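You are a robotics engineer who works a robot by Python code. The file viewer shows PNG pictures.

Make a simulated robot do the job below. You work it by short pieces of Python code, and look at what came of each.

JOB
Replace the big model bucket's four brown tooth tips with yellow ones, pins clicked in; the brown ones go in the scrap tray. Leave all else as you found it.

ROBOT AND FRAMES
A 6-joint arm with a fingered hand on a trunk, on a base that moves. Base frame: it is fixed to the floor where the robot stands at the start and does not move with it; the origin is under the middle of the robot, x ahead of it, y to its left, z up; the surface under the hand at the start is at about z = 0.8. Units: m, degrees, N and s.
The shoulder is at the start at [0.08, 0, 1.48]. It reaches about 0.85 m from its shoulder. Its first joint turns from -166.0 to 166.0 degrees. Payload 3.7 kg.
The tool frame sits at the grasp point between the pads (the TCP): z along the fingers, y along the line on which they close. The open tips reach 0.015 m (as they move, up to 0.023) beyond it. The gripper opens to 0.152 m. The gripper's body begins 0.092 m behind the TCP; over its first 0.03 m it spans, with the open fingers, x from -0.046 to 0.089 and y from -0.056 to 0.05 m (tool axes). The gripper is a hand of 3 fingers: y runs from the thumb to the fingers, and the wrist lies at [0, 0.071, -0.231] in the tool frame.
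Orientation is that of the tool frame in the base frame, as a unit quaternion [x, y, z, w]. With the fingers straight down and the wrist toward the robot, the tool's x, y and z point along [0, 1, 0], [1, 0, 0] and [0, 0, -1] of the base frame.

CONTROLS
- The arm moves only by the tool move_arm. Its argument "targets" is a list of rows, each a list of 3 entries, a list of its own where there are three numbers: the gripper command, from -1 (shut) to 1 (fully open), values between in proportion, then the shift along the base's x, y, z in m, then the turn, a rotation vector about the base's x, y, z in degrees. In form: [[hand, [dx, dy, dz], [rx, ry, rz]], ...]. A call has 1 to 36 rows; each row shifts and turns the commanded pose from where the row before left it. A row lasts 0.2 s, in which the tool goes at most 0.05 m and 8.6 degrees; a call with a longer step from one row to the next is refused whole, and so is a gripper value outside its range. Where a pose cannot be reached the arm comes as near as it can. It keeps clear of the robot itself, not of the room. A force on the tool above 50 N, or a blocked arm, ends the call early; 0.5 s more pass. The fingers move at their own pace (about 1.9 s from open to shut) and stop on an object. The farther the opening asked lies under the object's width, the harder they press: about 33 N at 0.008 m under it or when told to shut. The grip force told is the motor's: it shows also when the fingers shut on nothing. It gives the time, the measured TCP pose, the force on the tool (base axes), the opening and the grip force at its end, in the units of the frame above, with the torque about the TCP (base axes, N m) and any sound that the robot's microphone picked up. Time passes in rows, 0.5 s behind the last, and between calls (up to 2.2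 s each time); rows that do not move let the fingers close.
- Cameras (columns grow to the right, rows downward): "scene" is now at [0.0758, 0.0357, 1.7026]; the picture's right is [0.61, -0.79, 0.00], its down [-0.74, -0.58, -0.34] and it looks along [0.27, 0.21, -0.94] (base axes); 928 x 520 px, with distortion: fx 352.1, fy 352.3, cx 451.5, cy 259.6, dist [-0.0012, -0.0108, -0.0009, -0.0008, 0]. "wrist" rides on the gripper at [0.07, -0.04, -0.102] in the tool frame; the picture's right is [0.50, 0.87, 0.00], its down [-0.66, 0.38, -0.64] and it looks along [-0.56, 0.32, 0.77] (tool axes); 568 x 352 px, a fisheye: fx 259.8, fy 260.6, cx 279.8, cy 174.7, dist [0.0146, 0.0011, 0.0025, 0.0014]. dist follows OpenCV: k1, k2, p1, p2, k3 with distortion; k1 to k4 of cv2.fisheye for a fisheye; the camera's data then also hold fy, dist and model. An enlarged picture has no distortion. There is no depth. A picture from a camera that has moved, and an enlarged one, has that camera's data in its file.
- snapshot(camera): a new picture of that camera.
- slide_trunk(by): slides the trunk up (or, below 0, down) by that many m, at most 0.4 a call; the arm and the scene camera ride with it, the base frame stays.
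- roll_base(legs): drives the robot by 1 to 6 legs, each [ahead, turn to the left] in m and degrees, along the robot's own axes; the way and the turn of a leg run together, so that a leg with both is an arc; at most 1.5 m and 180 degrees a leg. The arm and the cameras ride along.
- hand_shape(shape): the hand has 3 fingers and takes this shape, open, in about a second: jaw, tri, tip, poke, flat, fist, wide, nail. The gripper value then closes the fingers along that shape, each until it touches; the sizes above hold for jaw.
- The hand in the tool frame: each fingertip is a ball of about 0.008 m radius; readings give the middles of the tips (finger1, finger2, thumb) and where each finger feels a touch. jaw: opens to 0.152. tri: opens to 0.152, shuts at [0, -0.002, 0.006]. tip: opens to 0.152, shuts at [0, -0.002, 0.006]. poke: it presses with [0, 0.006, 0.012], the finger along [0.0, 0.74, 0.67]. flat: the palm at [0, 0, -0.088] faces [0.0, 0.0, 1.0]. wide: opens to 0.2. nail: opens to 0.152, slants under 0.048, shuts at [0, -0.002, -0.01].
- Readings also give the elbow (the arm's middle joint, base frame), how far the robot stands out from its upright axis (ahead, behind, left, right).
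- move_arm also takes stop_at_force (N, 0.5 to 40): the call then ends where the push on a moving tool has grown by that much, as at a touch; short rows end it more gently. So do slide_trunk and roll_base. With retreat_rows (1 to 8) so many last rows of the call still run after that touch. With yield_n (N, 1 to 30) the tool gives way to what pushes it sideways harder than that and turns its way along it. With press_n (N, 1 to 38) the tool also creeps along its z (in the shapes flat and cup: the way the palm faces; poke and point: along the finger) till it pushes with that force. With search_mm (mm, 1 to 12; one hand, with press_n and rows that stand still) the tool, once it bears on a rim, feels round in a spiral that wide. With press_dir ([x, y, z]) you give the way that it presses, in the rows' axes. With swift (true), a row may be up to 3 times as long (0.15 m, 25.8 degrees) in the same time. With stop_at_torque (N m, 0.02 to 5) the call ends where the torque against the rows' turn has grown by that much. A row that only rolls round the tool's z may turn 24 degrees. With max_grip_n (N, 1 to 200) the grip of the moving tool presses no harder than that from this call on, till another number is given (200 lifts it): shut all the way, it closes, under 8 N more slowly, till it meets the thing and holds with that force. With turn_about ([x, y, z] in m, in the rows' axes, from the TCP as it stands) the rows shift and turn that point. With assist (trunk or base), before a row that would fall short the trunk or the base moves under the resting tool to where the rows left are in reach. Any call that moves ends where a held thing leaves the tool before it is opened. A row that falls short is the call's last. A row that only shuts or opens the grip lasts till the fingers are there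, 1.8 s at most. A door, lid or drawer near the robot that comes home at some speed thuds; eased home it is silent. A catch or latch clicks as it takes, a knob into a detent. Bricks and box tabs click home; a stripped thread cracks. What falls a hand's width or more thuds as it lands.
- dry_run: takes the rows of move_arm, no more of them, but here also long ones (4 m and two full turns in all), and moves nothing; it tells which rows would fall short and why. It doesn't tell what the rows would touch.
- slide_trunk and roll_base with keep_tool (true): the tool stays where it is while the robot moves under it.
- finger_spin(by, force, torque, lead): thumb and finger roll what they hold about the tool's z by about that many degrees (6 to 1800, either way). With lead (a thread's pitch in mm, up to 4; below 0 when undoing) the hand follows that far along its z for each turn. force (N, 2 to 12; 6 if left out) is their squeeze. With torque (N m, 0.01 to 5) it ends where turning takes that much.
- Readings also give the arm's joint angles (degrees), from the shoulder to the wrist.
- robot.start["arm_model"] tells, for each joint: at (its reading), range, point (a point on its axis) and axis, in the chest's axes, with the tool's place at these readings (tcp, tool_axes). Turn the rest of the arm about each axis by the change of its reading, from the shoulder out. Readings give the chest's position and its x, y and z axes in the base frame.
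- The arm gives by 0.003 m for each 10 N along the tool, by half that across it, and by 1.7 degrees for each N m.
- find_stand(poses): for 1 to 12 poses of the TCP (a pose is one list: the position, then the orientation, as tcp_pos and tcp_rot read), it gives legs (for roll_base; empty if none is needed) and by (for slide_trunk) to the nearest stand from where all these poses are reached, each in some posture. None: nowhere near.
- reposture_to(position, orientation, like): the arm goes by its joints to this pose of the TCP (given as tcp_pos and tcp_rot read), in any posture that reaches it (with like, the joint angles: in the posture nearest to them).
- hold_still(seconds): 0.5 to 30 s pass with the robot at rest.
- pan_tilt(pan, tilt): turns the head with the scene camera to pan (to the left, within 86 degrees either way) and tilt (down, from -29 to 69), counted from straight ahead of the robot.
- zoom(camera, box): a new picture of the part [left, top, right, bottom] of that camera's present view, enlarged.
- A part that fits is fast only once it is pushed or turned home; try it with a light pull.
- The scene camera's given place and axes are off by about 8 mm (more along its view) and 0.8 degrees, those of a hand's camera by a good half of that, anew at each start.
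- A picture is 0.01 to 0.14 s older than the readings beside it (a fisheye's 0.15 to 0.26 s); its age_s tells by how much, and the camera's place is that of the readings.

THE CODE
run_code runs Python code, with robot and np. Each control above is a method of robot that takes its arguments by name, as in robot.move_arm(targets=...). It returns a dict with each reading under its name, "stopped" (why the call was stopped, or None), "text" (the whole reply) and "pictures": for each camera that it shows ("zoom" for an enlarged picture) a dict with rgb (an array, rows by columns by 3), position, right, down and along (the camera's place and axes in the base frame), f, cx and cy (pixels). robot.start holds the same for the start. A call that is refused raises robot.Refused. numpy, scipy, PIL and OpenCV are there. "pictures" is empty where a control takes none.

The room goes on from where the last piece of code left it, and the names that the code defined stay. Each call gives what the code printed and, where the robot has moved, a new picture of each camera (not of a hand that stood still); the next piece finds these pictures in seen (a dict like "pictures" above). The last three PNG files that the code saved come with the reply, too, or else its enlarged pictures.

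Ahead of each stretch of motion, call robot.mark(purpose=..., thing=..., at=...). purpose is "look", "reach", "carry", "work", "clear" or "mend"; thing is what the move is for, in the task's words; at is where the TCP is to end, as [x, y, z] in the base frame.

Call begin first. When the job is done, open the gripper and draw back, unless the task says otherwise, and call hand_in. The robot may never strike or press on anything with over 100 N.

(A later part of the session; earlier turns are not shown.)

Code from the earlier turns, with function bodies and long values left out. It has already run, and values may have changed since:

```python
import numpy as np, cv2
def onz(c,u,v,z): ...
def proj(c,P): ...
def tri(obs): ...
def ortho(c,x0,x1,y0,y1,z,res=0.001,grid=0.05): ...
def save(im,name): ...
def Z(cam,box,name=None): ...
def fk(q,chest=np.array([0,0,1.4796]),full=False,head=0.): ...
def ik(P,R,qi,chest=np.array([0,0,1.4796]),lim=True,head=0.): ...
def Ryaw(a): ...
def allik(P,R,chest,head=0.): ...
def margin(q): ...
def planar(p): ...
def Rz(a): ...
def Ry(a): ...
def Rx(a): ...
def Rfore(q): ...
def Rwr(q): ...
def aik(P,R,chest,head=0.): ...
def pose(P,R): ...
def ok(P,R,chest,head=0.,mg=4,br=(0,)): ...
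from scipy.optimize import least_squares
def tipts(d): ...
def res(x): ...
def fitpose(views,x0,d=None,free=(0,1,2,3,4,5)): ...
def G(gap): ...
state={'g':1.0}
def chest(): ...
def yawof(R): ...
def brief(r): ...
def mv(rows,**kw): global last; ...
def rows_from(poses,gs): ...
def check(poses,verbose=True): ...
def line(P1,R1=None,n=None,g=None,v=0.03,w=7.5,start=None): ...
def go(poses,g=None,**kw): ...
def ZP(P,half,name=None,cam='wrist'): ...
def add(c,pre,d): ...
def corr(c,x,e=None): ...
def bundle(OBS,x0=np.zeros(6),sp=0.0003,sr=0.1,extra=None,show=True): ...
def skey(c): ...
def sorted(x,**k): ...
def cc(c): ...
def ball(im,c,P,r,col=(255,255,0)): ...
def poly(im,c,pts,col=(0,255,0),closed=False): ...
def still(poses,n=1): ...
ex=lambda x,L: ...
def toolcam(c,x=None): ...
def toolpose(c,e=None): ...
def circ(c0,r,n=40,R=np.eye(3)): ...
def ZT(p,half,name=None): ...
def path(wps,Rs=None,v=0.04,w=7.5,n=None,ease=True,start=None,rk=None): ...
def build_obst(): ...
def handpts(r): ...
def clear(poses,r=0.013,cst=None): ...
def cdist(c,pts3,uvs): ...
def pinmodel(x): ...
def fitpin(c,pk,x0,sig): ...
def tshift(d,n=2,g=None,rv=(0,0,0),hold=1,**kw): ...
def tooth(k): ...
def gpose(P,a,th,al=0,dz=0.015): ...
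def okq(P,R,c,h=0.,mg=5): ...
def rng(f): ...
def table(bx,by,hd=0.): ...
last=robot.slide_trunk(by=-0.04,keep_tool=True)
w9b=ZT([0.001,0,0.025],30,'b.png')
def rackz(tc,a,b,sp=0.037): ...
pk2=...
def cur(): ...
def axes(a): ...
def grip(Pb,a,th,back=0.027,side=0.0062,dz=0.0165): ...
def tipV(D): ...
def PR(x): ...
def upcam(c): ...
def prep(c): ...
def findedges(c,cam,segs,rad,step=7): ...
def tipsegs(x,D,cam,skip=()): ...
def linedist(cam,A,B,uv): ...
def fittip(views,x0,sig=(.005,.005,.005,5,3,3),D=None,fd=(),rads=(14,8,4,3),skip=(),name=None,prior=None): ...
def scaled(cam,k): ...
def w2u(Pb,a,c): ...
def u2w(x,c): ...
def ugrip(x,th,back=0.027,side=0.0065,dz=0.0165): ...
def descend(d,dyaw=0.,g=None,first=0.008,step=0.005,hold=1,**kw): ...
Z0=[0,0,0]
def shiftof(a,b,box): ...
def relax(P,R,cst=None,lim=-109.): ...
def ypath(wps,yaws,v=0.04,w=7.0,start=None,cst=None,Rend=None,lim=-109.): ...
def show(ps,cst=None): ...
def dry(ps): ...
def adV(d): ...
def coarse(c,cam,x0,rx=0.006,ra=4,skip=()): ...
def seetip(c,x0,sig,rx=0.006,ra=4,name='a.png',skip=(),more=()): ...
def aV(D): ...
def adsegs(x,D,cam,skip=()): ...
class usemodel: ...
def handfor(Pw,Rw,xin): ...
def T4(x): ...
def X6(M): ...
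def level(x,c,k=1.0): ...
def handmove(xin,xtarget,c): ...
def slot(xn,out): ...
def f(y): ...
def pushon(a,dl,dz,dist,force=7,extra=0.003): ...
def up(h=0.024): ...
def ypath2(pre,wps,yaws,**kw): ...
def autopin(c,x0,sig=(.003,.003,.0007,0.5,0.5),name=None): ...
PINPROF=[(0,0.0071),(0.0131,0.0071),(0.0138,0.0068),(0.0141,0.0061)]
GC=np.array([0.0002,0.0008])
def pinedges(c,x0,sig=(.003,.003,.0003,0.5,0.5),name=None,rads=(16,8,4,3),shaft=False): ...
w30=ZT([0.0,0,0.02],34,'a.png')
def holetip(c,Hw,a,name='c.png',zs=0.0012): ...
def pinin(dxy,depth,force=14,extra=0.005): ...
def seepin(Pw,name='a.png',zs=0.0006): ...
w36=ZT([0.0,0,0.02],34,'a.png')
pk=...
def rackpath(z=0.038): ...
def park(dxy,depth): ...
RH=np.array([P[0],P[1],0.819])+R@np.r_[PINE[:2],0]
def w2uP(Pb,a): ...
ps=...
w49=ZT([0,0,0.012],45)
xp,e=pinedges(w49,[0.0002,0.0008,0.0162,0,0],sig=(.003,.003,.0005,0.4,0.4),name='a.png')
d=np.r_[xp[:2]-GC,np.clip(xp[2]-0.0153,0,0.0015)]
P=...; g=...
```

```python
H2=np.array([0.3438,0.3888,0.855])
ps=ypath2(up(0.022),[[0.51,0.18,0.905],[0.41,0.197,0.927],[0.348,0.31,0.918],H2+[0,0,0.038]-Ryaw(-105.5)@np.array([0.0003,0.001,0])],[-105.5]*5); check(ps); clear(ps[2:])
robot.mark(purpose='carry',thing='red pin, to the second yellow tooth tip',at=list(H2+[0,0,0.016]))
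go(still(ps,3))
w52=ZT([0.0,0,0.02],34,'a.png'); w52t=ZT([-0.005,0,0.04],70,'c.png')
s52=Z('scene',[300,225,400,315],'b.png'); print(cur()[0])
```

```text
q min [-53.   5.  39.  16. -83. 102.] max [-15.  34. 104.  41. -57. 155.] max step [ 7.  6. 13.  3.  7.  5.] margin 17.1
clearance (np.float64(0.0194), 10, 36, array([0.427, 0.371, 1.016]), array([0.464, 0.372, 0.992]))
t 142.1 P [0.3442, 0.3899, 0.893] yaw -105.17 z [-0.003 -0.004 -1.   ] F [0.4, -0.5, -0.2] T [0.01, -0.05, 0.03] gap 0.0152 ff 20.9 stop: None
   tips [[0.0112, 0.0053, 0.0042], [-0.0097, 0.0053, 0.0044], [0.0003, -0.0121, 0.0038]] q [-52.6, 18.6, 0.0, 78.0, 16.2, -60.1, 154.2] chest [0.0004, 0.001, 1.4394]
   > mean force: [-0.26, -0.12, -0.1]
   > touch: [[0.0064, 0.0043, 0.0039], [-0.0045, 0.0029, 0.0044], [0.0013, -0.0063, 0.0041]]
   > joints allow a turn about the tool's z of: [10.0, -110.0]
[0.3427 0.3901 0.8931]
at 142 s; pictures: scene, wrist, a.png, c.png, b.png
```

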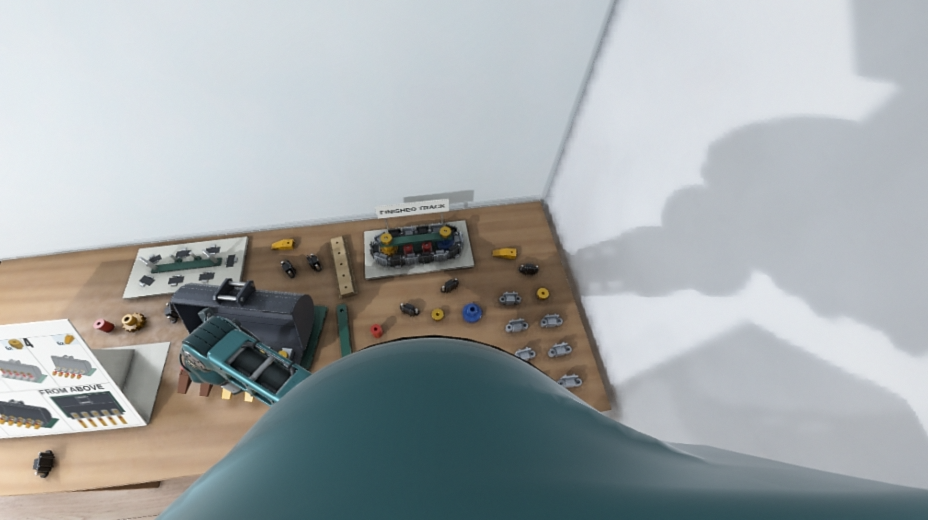

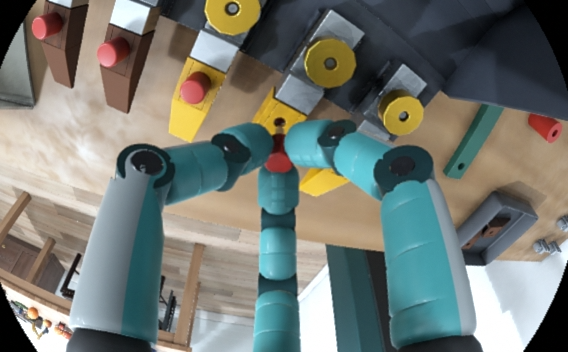

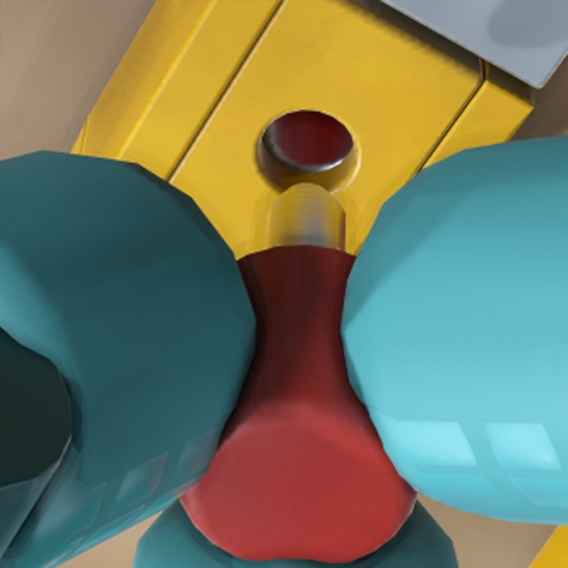

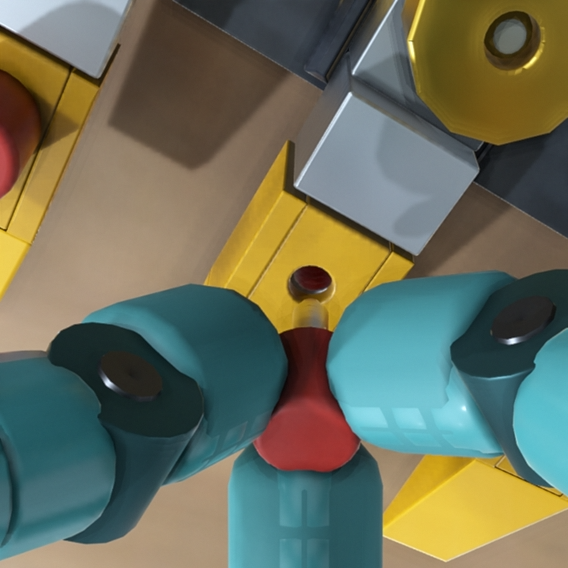

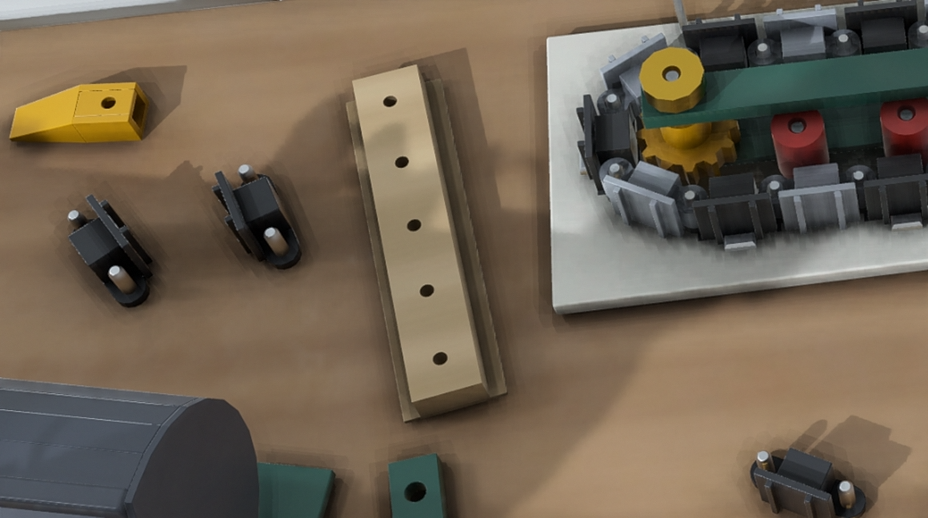

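```python
from scipy.spatial import ConvexHull
SPH=np.array([[np.cos(a)*np.cos(b),np.sin(a)*np.cos(b),np.sin(b)] for a in np.linspace(0,2*np.pi,40,endpoint=False) for b in np.linspace(0,np.pi/2,10)])
def pinhulls(tc,x,Lc,rs):
    Rp=Rx(x[3])@Ry(x[4]); a=Rp[:,2]; b=np.array(x[:3])
    qh=proj(tc,np.vstack([circ(b-a*h,r,60,Rp) for h,r in PINPROF]))
    qs=proj(tc,np.vstack([circ(b,rs,40,Rp),b+a*Lc+rs*SPH@Rp.T]))
    return qh,ConvexHull(qh),qs,ConvexHull(qs),b+a*Lc,a
def hd(h,p): return (np.array(p,float)@h.equations[:,:2].T+h.equations[:,2]).max(1)
def fitpin2(c,pk,x0=(0,0.0008,0.0157,0,0),sig=(.002,.002,.0007,6,6),Lc=0.0101,sL=0.00005,name=None):
    tc=toolcam(c); y0=np.r_[x0,Lc,0.00265]; sg=np.r_[sig,sL,0.0001]
    def f(y):
        qh,hh,qs,hs,e,a=pinhulls(tc,y,y[5],y[6])
        return np.r_[hd(hh,pk['bot']+pk['top'])/1.5,hd(hs,pk['sh'])/1.5,(y-y0)/sg]
    s=least_squares(f,y0,x_scale=sg); y=s.x; qh,hh,qs,hs,e,a=pinhulls(tc,y,y[5],y[6]); sd=np.sqrt(np.diag(np.linalg.inv(s.jac.T@s.jac)))
    print('base',(y[:3]*1000).round(2),'tilt',y[3:5].round(2),'+-',sd[3:5].round(2),'Lc,r',(y[5:]*1000).round(2),'end',(e*1000).round(2),'rms %.2f'%(1.5*np.sqrt(np.mean(s.fun[:-7]**2))))
    if name:
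        im=c['rgb'].copy()
        for q,h in ((qh,hh),(qs,hs)): cv2.polylines(im,[np.round(q[h.vertices]*16).astype(np.int32)],True,(0,255,0),1,cv2.LINE_AA,4)
        poly(im,tc,circ(y[:3]-a*0.0138,0.0067,R=Rx(y[3])@Ry(y[4])),(0,255,255)); save(im,name)
    return y[:5],e,a
pk30=dict(sh=[(259,234),(270,214),(295,207),(320,215),(334,238)],bot=[(219,252),(250,236),(288,231),(325,237),(354,251)],top=[(170,480),(185,505),(212,531),(356,528),(380,505),(396,483)])
for c,p in ((w9b,pk2),(w30,pk30),(w36,pk)): fitpin2(c,p,sig=(.002,.002,.0005,1.5,1.5),sL=0.002)
pk52=dict(sh=[(268,246),(269,215),(280,193),(305,183),(330,191),(345,215),(347,248)],bot=[(238,260),(265,250),(298,245),(328,249),(355,257)],top=[(180,497),(192,526),(220,552),(376,552),(402,527),(415,497)])
xp,e,a=fitpin2(w52,pk52,name='a.png')
tc=toolcam(w52)
for z in (0.037,0.038,0.039): print(z,onz(tc,308,153,z)*1000,np.linalg.norm(onz(tc,256,153,z)-onz(tc,360,153,z)))
```

```text
base [ 1.41  0.37 15.62] tilt [-0.27  1.03] +- [0.55 0.95] Lc,r [10.03  2.68] end [ 1.59  0.42 25.65] rms 1.26
base [ 0.17  0.36 15.6 ] tilt [-1.26  0.76] +- [0.51 0.95] Lc,r [9.97 2.64] end [ 0.31  0.57 25.57] rms 0.86
base [-0.13  1.03 15.2 ] tilt [0.66 1.88] +- [0.57 1.  ] Lc,r [10.2   2.57] end [ 0.2   0.91 25.39] rms 0.92
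base [ 1.3   0.68 14.06] tilt [ 4.39 10.07] +- [0.3  0.45] Lc,r [10.1   2.59] end [ 3.07 -0.08 23.98] rms 1.05
0.037 [ 1.3114  0.9003 37.    ] 0.007403542217515547
0.038 [ 0.8318  1.1721 38.    ] 0.007458769324920381
0.039 [ 0.3523  1.444  39.    ] 0.007513996432325222
at 142 s; pictures: a.png
```

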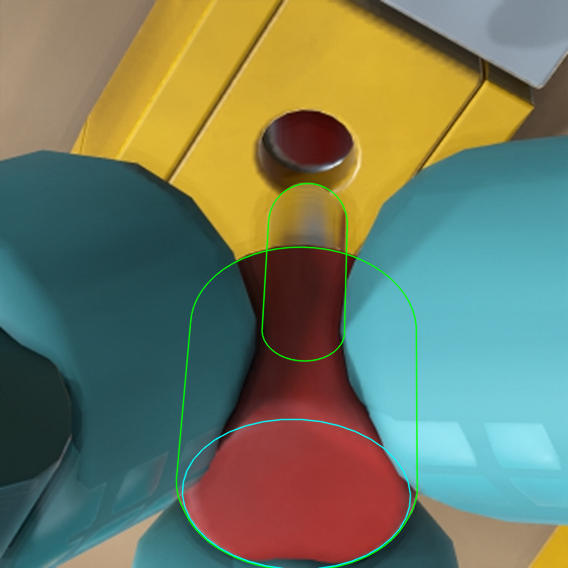

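```python
P,R=cur(); g=state['g']
D1=R@np.array([-0.0016,0.00095,0]); D2=R@np.array([0.0005,-0.00015,0])
rows=[[g,[float(D1[0]),float(D1[1]),-0.003],Z0]]+[[g,[0,0,-0.0034],Z0]]*3+[[g,[float(D2[0])/3,float(D2[1])/3,-0.0022],Z0]]*3
robot.mark(purpose='work',thing='put the red pin into the second tooth',at=list(H2+[0,0,0.018]))
r=mv(rows,stop_at_force=3)
w53=ZT([0.0,0,0.016],45,'a.png'); print(cur()[0])
```

```text
t 144.1 P [0.3421, 0.3884, 0.8759] yaw -105.06 z [-0.003 -0.006 -1.   ] F [-0.7, 0.1, 0.2] T [0.02, 0.04, 0.06] gap 0.0154 ff 27.0 stop: stopped in row 7: the force on the tool changed by as much as was asked; the commanded pose now lies on the row's line, as far along as the tool got
   tips [[0.0112, 0.0053, 0.0042], [-0.0102, 0.0057, 0.0048], [0.0003, -0.0121, 0.0038]] q [-52.7, 18.4, 0.0, 74.9, 16.7, -56.9, 153.3] chest [0.0003, 0.0011, 1.4393]
   > touch: [[0.006, 0.0046, 0.004], [-0.0048, 0.004, 0.0035], [0.0007, -0.0077, 0.004]]
   > joints allow a turn about the tool's z of: [10.0, -100.0]
   > stopped in row 7: the force on the tool changed by as much as was asked; the commanded pose now lies on the row's line, as far along as the tool got
[0.3406 0.3887 0.8763]
at 144 s; pictures: scene, wrist, a.png
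```

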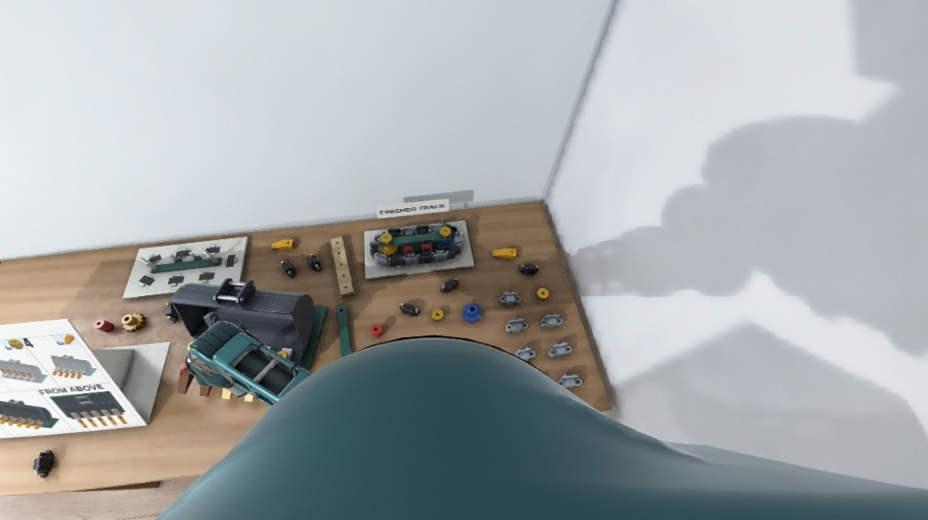

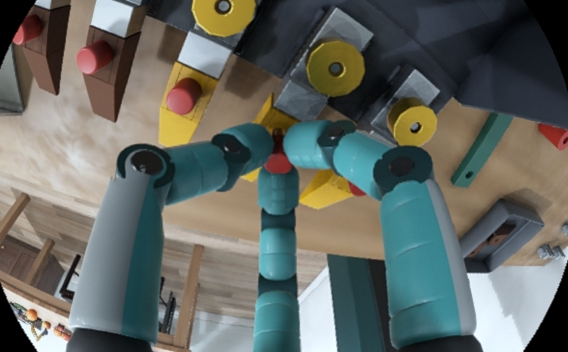

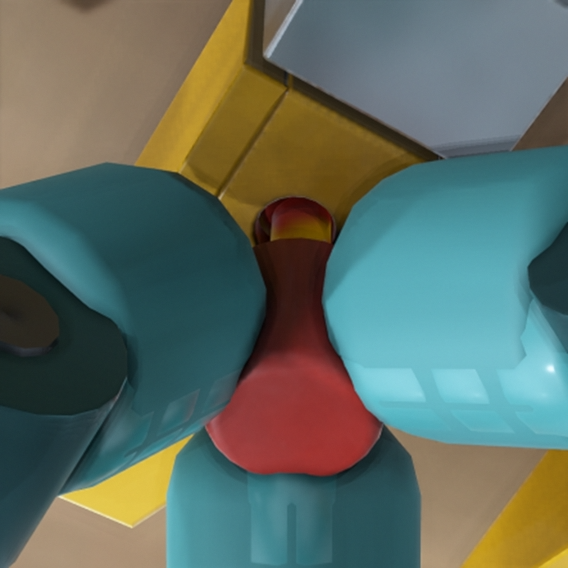

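```python
P,R=cur(); D1=R@np.array([-0.0005,-0.0007,0])
r=mv([[g,[float(D1[0]),float(D1[1]),-0.0005],Z0]]+[[g,[0,0,-0.0012],Z0]]*3,stop_at_force=4)
w54=ZT([0.0,0,0.016],45,'a.png'); print(cur()[0])
```

```text
t 145.6 P [0.3424, 0.3897, 0.8741] yaw -105.06 z [-0.003 -0.006 -1.   ] F [0.7, -0.2, -1.7] T [-0.01, 0.0, 0.02] gap 0.0154 ff 31.2 stop: stopped in row 4: the force on the tool changed by as much as was asked; the commanded pose now lies on the row's line, as far along as the tool got
   tips [[0.0112, 0.0053, 0.0042], [-0.0102, 0.0057, 0.0048], [-0.0005, -0.0106, 0.0034]] q [-52.8, 18.4, 0.0, 74.4, 16.7, -56.4, 153.2] chest [0.0005, 0.0011, 1.4393]
   > touch: [[0.0067, 0.0034, 0.0038], [-0.0042, 0.004, 0.0044], [0.0009, -0.007, 0.0041]]
   > joints allow a turn about the tool's z of: [10.0, -90.0]
   > stopped in row 4: the force on the tool changed by as much as was asked; the commanded pose now lies on the row's line, as far along as the tool got
[0.3406 0.3897 0.8748]
at 146 s; pictures: scene, wrist, a.png
```

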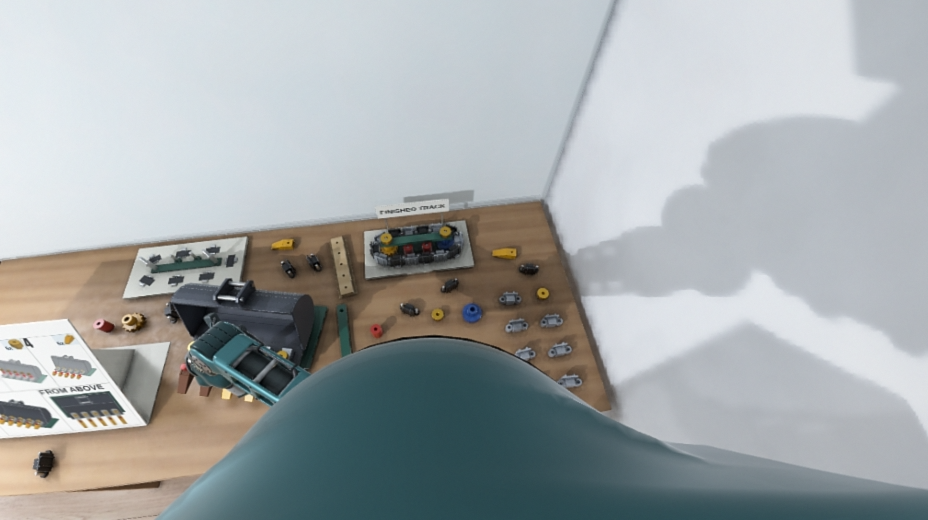

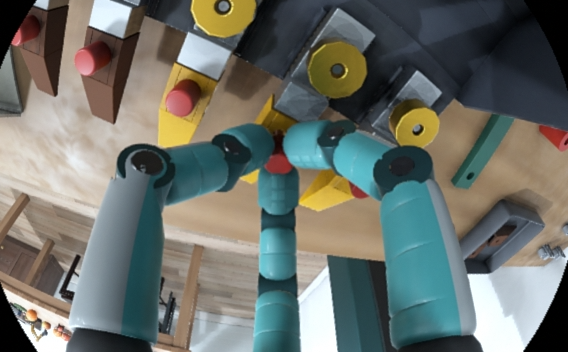

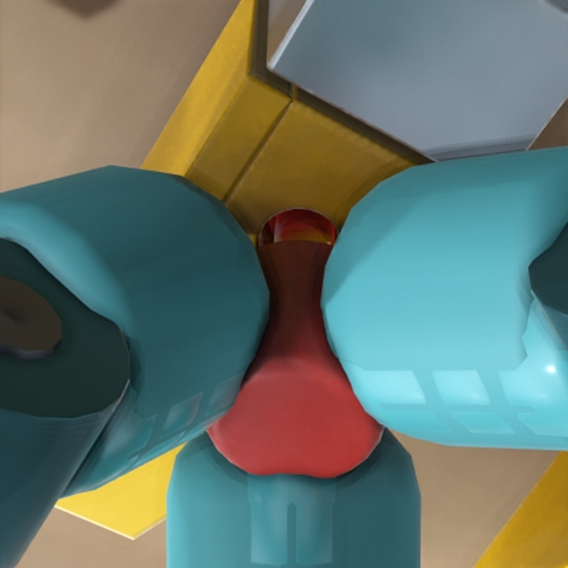

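```python
import inspect
w=ZT([0,0.0008,0.016],48,'a.png'); c=robot.snapshot(camera='wrist')['pictures']['wrist']; save(c['rgb'],'b.png'); brief(last); print(cur())
```

```text
t 145.6 P [0.3424, 0.3897, 0.8741] yaw -105.06 z [-0.003 -0.006 -1.   ] F [0.7, -0.2, -1.7] T [-0.01, 0.0, 0.02] gap 0.0154 ff 31.2 stop: stopped in row 4: the force on the tool changed by as much as was asked; the commanded pose now lies on the row's line, as far along as the tool got
   tips [[0.0112, 0.0053, 0.0042], [-0.0102, 0.0057, 0.0048], [-0.0005, -0.0106, 0.0034]] q [-52.8, 18.4, 0.0, 74.4, 16.7, -56.4, 153.2] chest [0.0005, 0.0011, 1.4393]
   > touch: [[0.0067, 0.0034, 0.0038], [-0.0042, 0.004, 0.0044], [0.0009, -0.007, 0.0041]]
   > joints allow a turn about the tool's z of: [10.0, -90.0]
   > stopped in row 4: the force on the tool changed by as much as was asked; the commanded pose now lies on the row's line, as far along as the tool got
(array([0.3406, 0.3897, 0.8748]), array([[ 0.9653, -0.2611, -0.0005],
       [-0.2611, -0.9653, -0.007 ],
       [ 0.0013,  0.0069, -1.    ]]))
at 146 s; pictures: a.png, b.png
```

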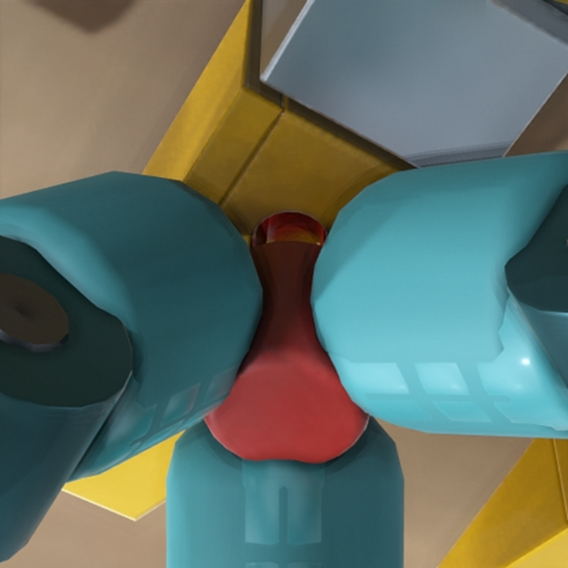

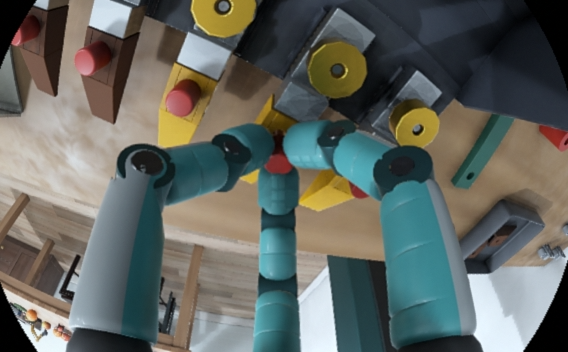

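```python
robot.mark(purpose='mend',thing='pin of tooth 2',at=[0.342,0.390,0.874])
mv([[G(0.028),Z0,Z0]]*4)
w=ZT([0,0.0008,0.016],48,'a.png')
```

```text
t 147.3 P [0.3418, 0.3893, 0.874] yaw -105.17 z [-0.001 -0.004 -1.   ] F [0.1, -0.1, 0.2] T [-0.01, 0.01, 0.0] gap 0.0289 ff 0.1 stop: None
   tips [[0.0204, 0.0116, 0.0062], [-0.0179, 0.0112, 0.007], [0.0003, -0.0215, 0.006]] q [-52.8, 18.5, 0.0, 74.4, 16.7, -56.5, 153.3] chest [0.0004, 0.001, 1.4394]
   > mean force: [0.02, -0.42, -0.35]
   > joints allow a turn about the tool's z of: [10.0, -90.0]
at 147 s; pictures: scene, wrist, a.png
```

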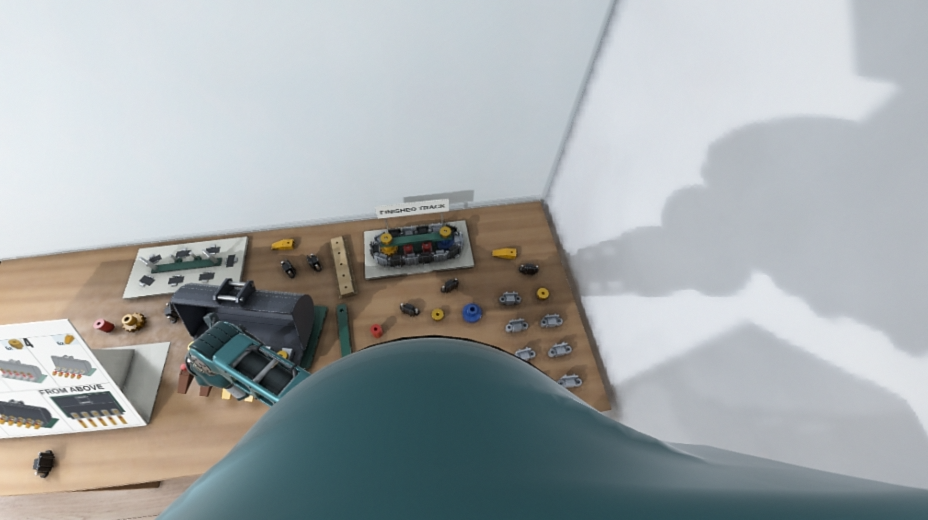

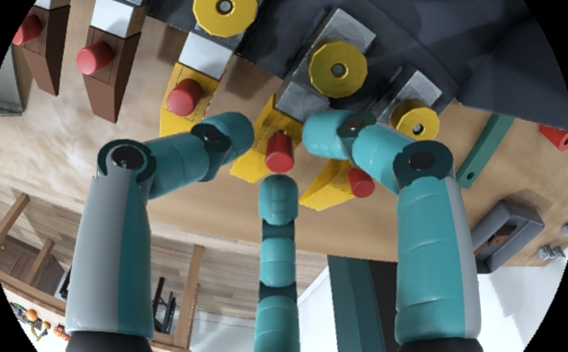

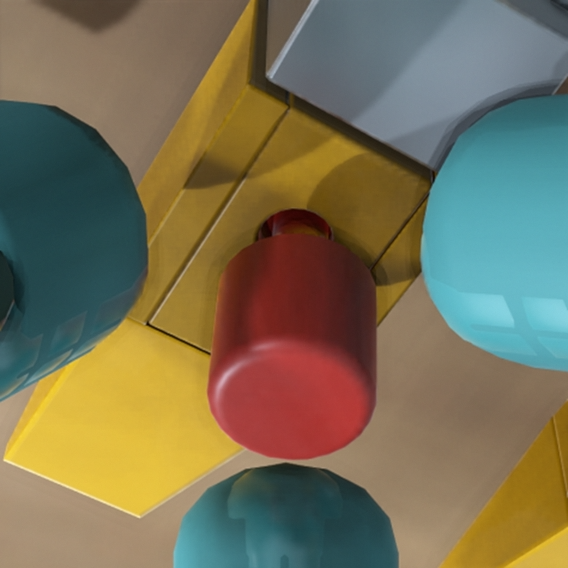

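```python
w=ZT([0,0.0008,0.016],48,'a.png')
x0=autopin(w,[0,0.0008,0.0145,0,0],sig=(.003,.003,.002,8,8))
x,e=pinedges(w,x0,sig=(.003,.003,.002,8,8),name='b.png')
w2=ZT([0,0.0008,0.02],75)
h,xt=holetip(w2,H2,-15.2,name='c.png')
print(xt)
```

```text
pin base mm [ 1.21  1.71 14.48] tilt [0.78 7.56] n 242 rms 2.52
pin base mm [ 1.3   1.35 14.08] tilt [1.43 6.12] end [ 2.46  1.08 24.92] n 132 rms 0.33
tip mm [ 15.49  -0.01 -37.2 ] yaw,pitch,roll [-0.65 -2.01  0.25] sd [0.31 0.14 0.54] [0.18 0.23 0.27] n 140 rms 0.49 {}
hole (tool) mm [ 3.16 -0.06 19.46]
[ 0.0155 -0.     -0.0372 -0.6548 -2.0069  0.2475]
at 147 s; pictures: a.png, b.png, c.png
```

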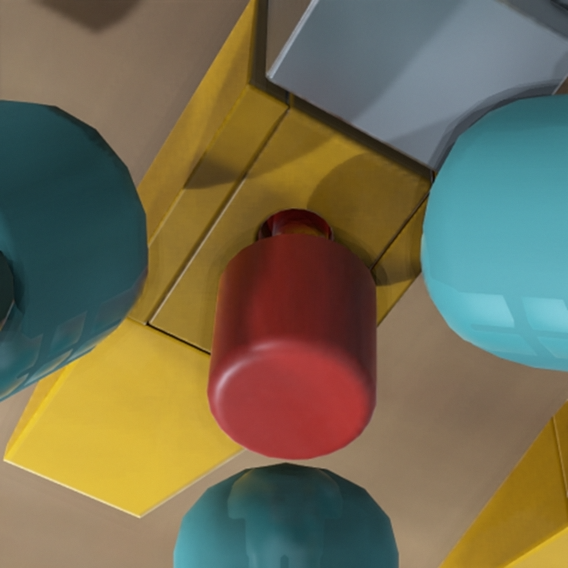

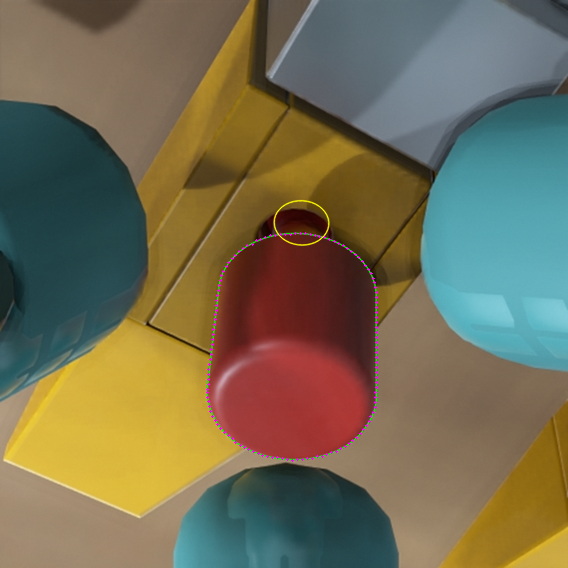

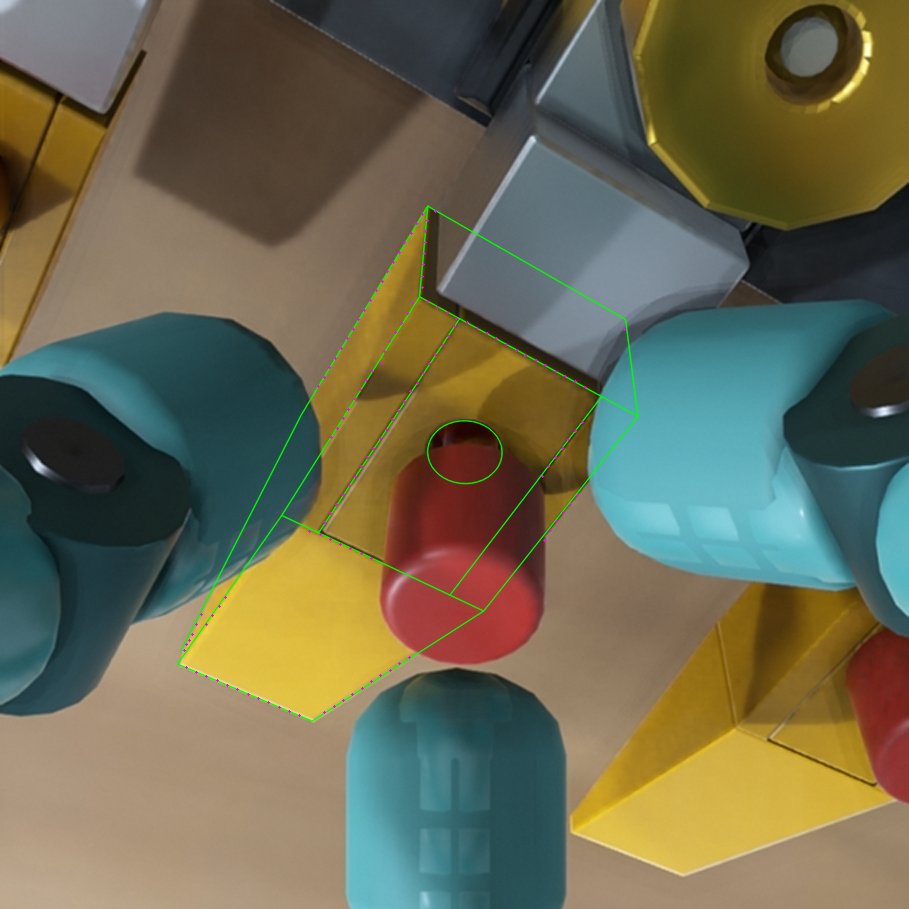

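```python
P,R=cur(); D=R@np.array([0.0030,-0.0008,-0.0010])
rows=[[G(0.026),list(map(float,D/2)),Z0]]*2+[[G(0.018),Z0,Z0],[G(0.012),Z0,Z0],[G(0.009),Z0,Z0],[G(0.009),Z0,Z0]]
mv(rows,max_grip_n=21)
w=ZT([0,0.0008,0.016],48,'a.png')
x0=autopin(w,[0,0.0008,0.0155,0,0],sig=(.003,.003,.002,8,8))
x,e=pinedges(w,x0,sig=(.003,.003,.002,8,8),name='b.png')
```

```text
t 149.9 P [0.3463, 0.3888, 0.8768] yaw -105.17 z [-0.001 -0.004 -1.   ] F [-0.2, -0.2, -0.4] T [0.01, 0.04, -0.04] gap 0.0192 ff 21.2 stop: None
   tips [[0.0109, 0.0056, 0.0031], [-0.0097, 0.0068, 0.0029], [-0.0001, -0.0126, 0.004]] q [-52.5, 18.8, 0.0, 74.4, 16.9, -56.9, 152.9] chest [0.0003, 0.001, 1.4394]
   > mean force: [-0.24, 0.35, -0.05]
   > touch: [[0.0065, 0.003, 0.0028], [-0.0055, 0.0024, 0.0029], [0.0001, -0.0071, 0.0038]]
   > joints allow a turn about the tool's z of: [10.0, -90.0]
pin base mm [-3.63  6.64 13.59] tilt [3.13 0.2 ] n 27 rms 1.63
pin base mm [-5.6   6.74 12.99] tilt [4.7  0.62] end [-5.48  5.84 23.85] n 13 rms 0.47
at 150 s; pictures: scene, wrist, a.png, b.png
```

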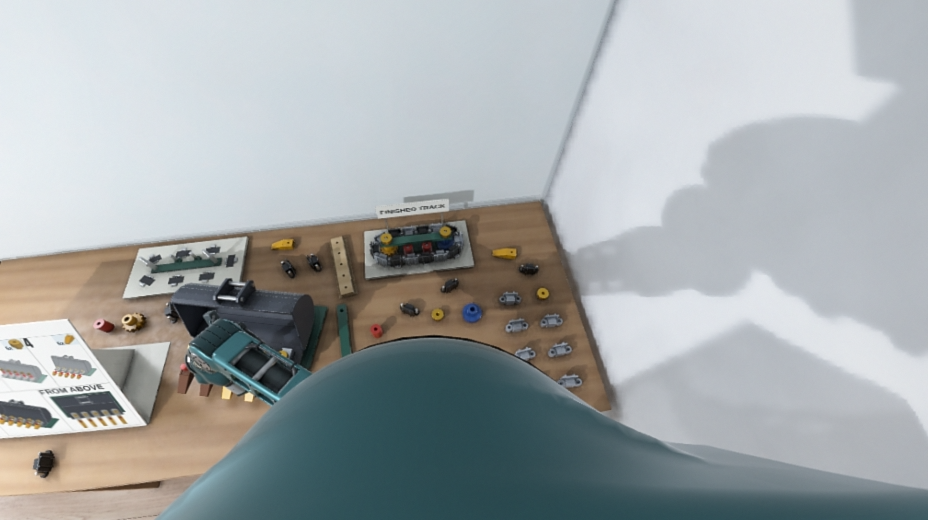

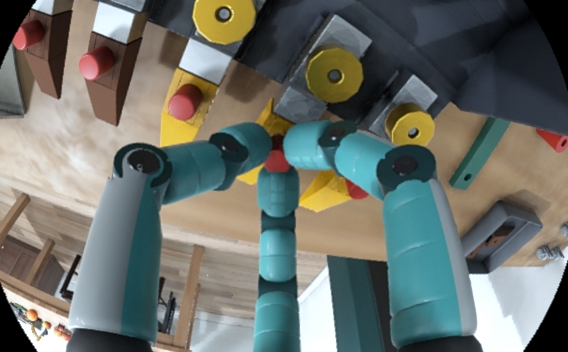

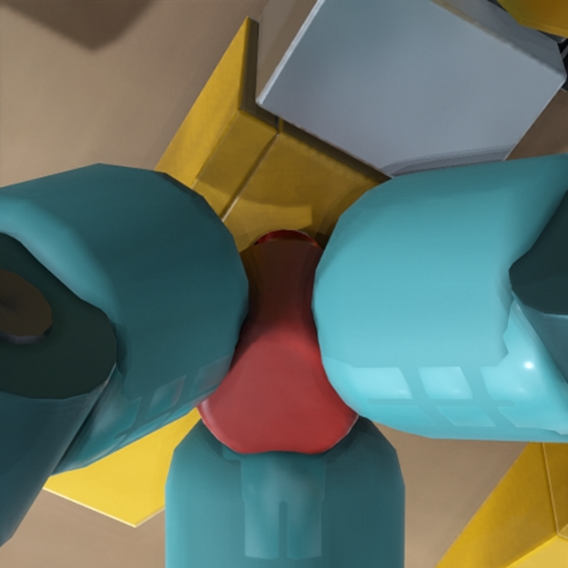

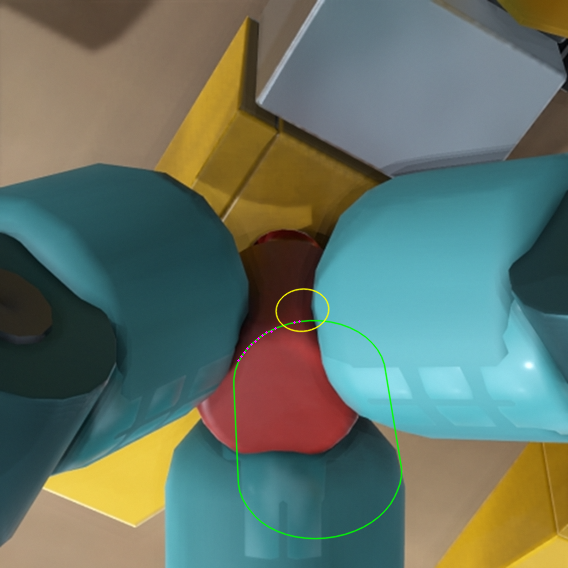

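```python
x,e=pinedges(w,[0,0.0,0.0152,0,0],sig=(.002,.002,.001,6,6),name='b.png',rads=(8,4,3))
w2=ZT([0,0.0008,0.02],75)
h,xt=holetip(w2,H2,-15.2,name='c.png')
w3=ZT([0,0.0003,0.02],22,'a.png')
```

```text
pin base mm [-0.25  0.15 15.14] tilt [-0.2  0.4] end [-0.18  0.19 26.04] n 11 rms 0.71
tip mm [ 11.47  -1.05 -40.38] yaw,pitch,roll [-0.69 -1.52  0.48] sd [0.53 0.21 0.96] [0.34 0.35 0.36] n 68 rms 0.30 {}
hole (tool) mm [-0.71  1.05 22.53]
at 150 s; pictures: b.png, c.png, a.png
```

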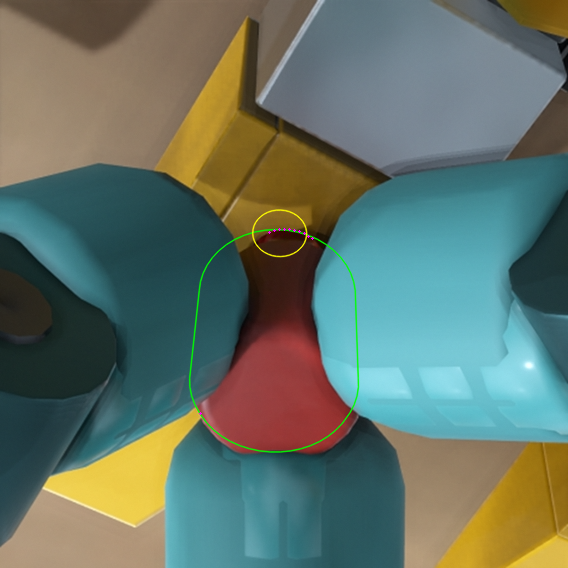

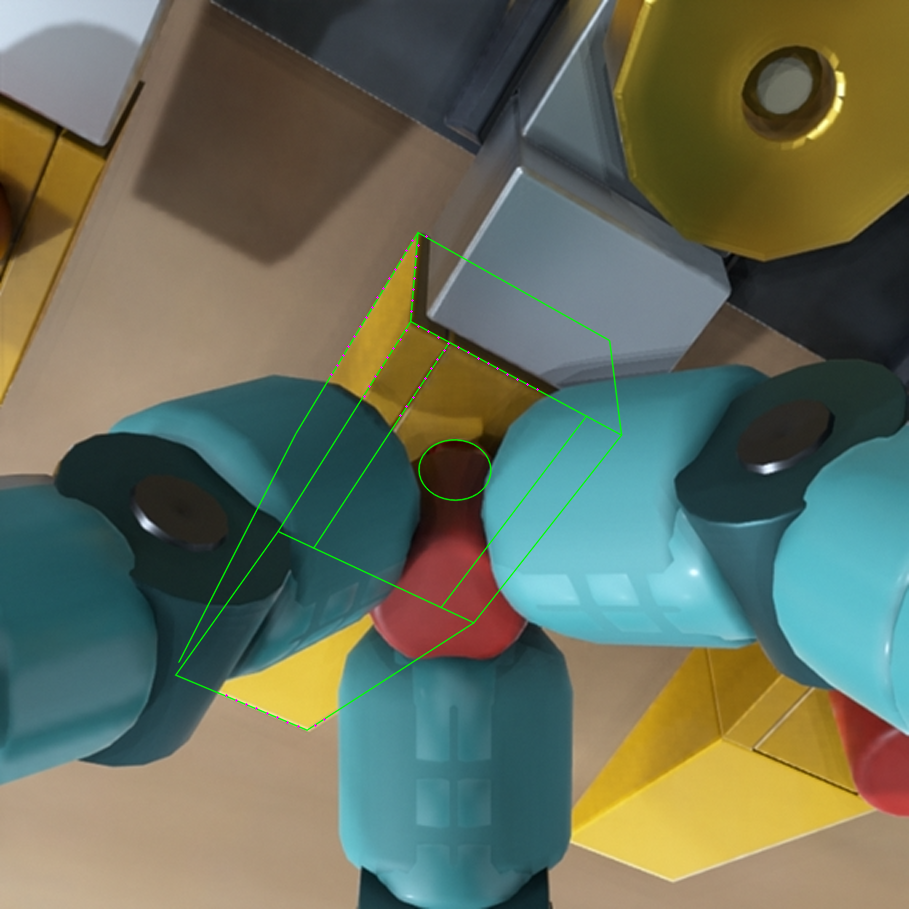

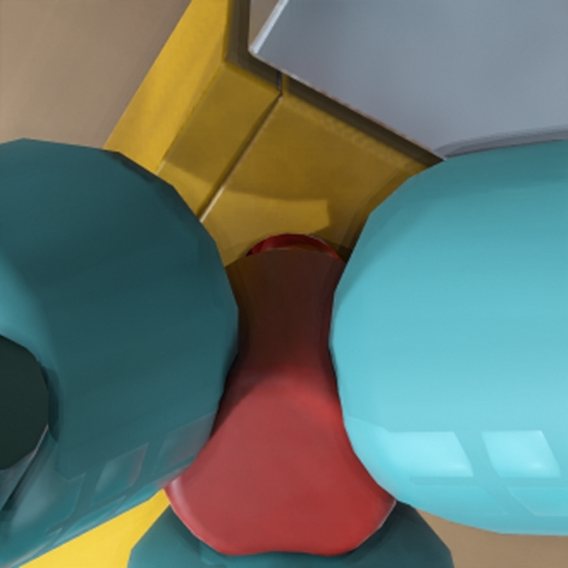

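```python
robot.mark(purpose='work',thing='pin of tooth 2',at=[0.345,0.389,0.868])
g=G(0.008)
r=mv([[g,[0,0,-0.0016],Z0]]*9,stop_at_force=14)
w3=ZT([0,0.0003,0.016],48,'a.png')
```

```text
t 152.0 P [0.3468, 0.3904, 0.8675] yaw -105.17 z [ 0.002 -0.002 -1.   ] F [-0.9, -2.9, 9.4] T [-0.02, -0.01, 0.0] gap 0.0197 ff 20.9 stop: None
   tips [[0.0109, 0.0056, 0.0031], [-0.0097, 0.0068, 0.0029], [0.0002, -0.0121, 0.0037]] q [-52.5, 19.2, 0.0, 71.4, 17.5, -54.3, 152.0] chest [-0.0011, -0.0014, 1.4399]
   > touch: [[0.0058, 0.003, 0.0036], [-0.0053, 0.0032, 0.0035], [0.0, -0.0071, 0.003]]
   > joints allow a turn about the tool's z of: [10.0, -90.0]
   > heard: snap
at 152 s; pictures: scene, wrist, a.png
```

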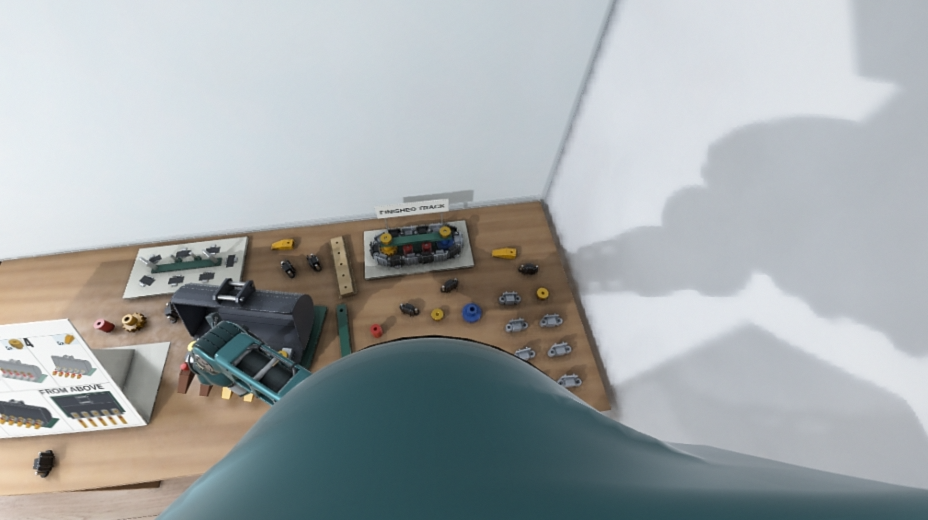

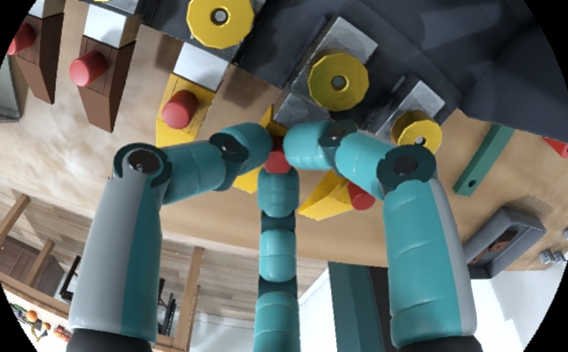

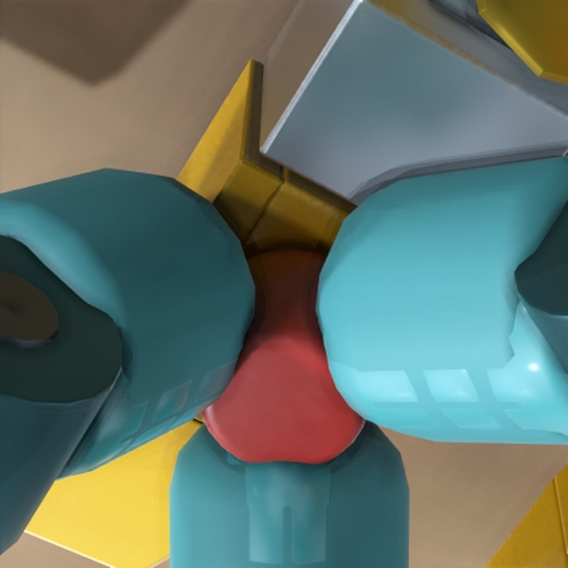

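```python
r=mv([[g,[0,0,0.0019],Z0]]*4+[[g,Z0,Z0]]*3)
w3=ZT([0,0.0003,0.016],48,'a.png')
```

```text
t 153.5 P [0.3454, 0.3886, 0.8673] yaw -105.06 z [-0.001 -0.006 -1.   ] F [0.3, -0.6, 0.4] T [0.0, -0.04, 0.01] gap 0.0195 ff 20.9 stop: None
   tips [[0.0109, 0.0056, 0.0031], [-0.0097, 0.0068, 0.0029], [-0.0002, -0.0134, 0.0032]] q [-52.5, 18.9, 0.0, 72.3, 17.3, -55.1, 152.3] chest [0.0003, 0.0007, 1.4402]
   > mean force: [-0.26, 0.16, 0.1]
   > touch: [[0.0062, 0.0031, 0.0031], [-0.0047, 0.0028, 0.0029], [0.0, -0.0064, 0.0036]]
   > joints allow a turn about the tool's z of: [10.0, -90.0]
at 154 s; pictures: scene, wrist, a.png
```

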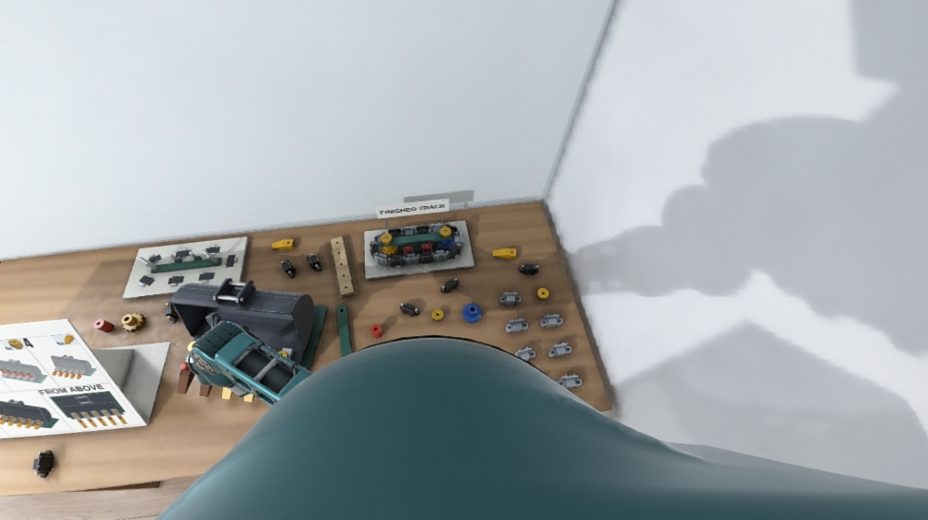

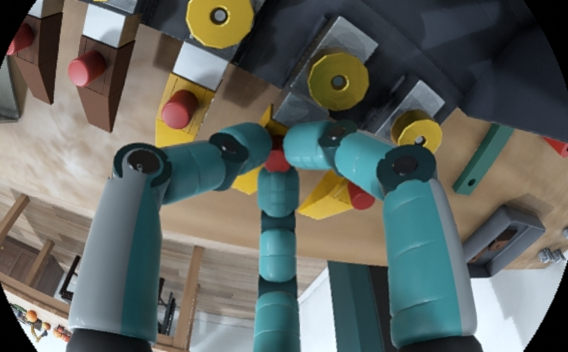

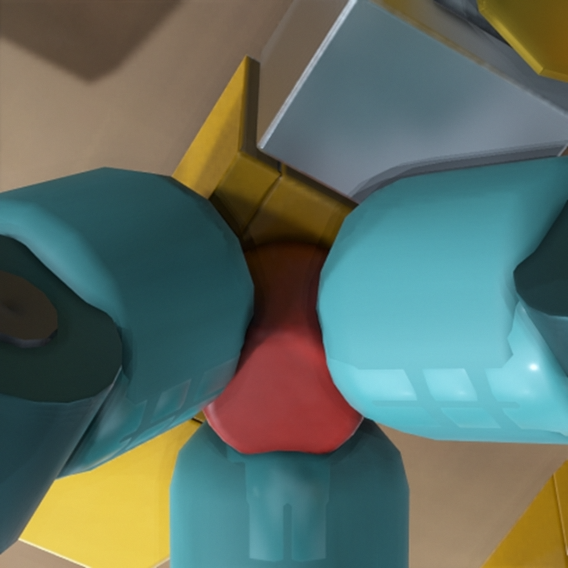

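```python
r=mv([[g,[0,0,0.00125],Z0]]*2+[[g,Z0,Z0]]*3)
w3=ZT([0,0.0003,0.016],48,'a.png')
```

```text
t 155.4 P [0.345, 0.39, 0.8714] yaw -105.06 z [-0.001 -0.006 -1.   ] F [-0.5, -0.3, -1.1] T [0.0, 0.02, -0.02] gap 0.0194 ff 21.3 stop: None
   tips [[0.0109, 0.0056, 0.0031], [-0.0097, 0.0068, 0.0029], [-0.0002, -0.0134, 0.0032]] q [-52.5, 18.9, 0.0, 73.1, 17.1, -55.8, 152.6] chest [0.0005, 0.0009, 1.4402]
   > mean force: [-0.5, -0.31, -1.29]
   > touch: [[0.0066, 0.0034, 0.0031], [-0.0058, 0.0029, 0.0028], [-0.0006, -0.0063, 0.0034]]
   > joints allow a turn about the tool's z of: [10.0, -90.0]
at 155 s; pictures: scene, wrist, a.png
```

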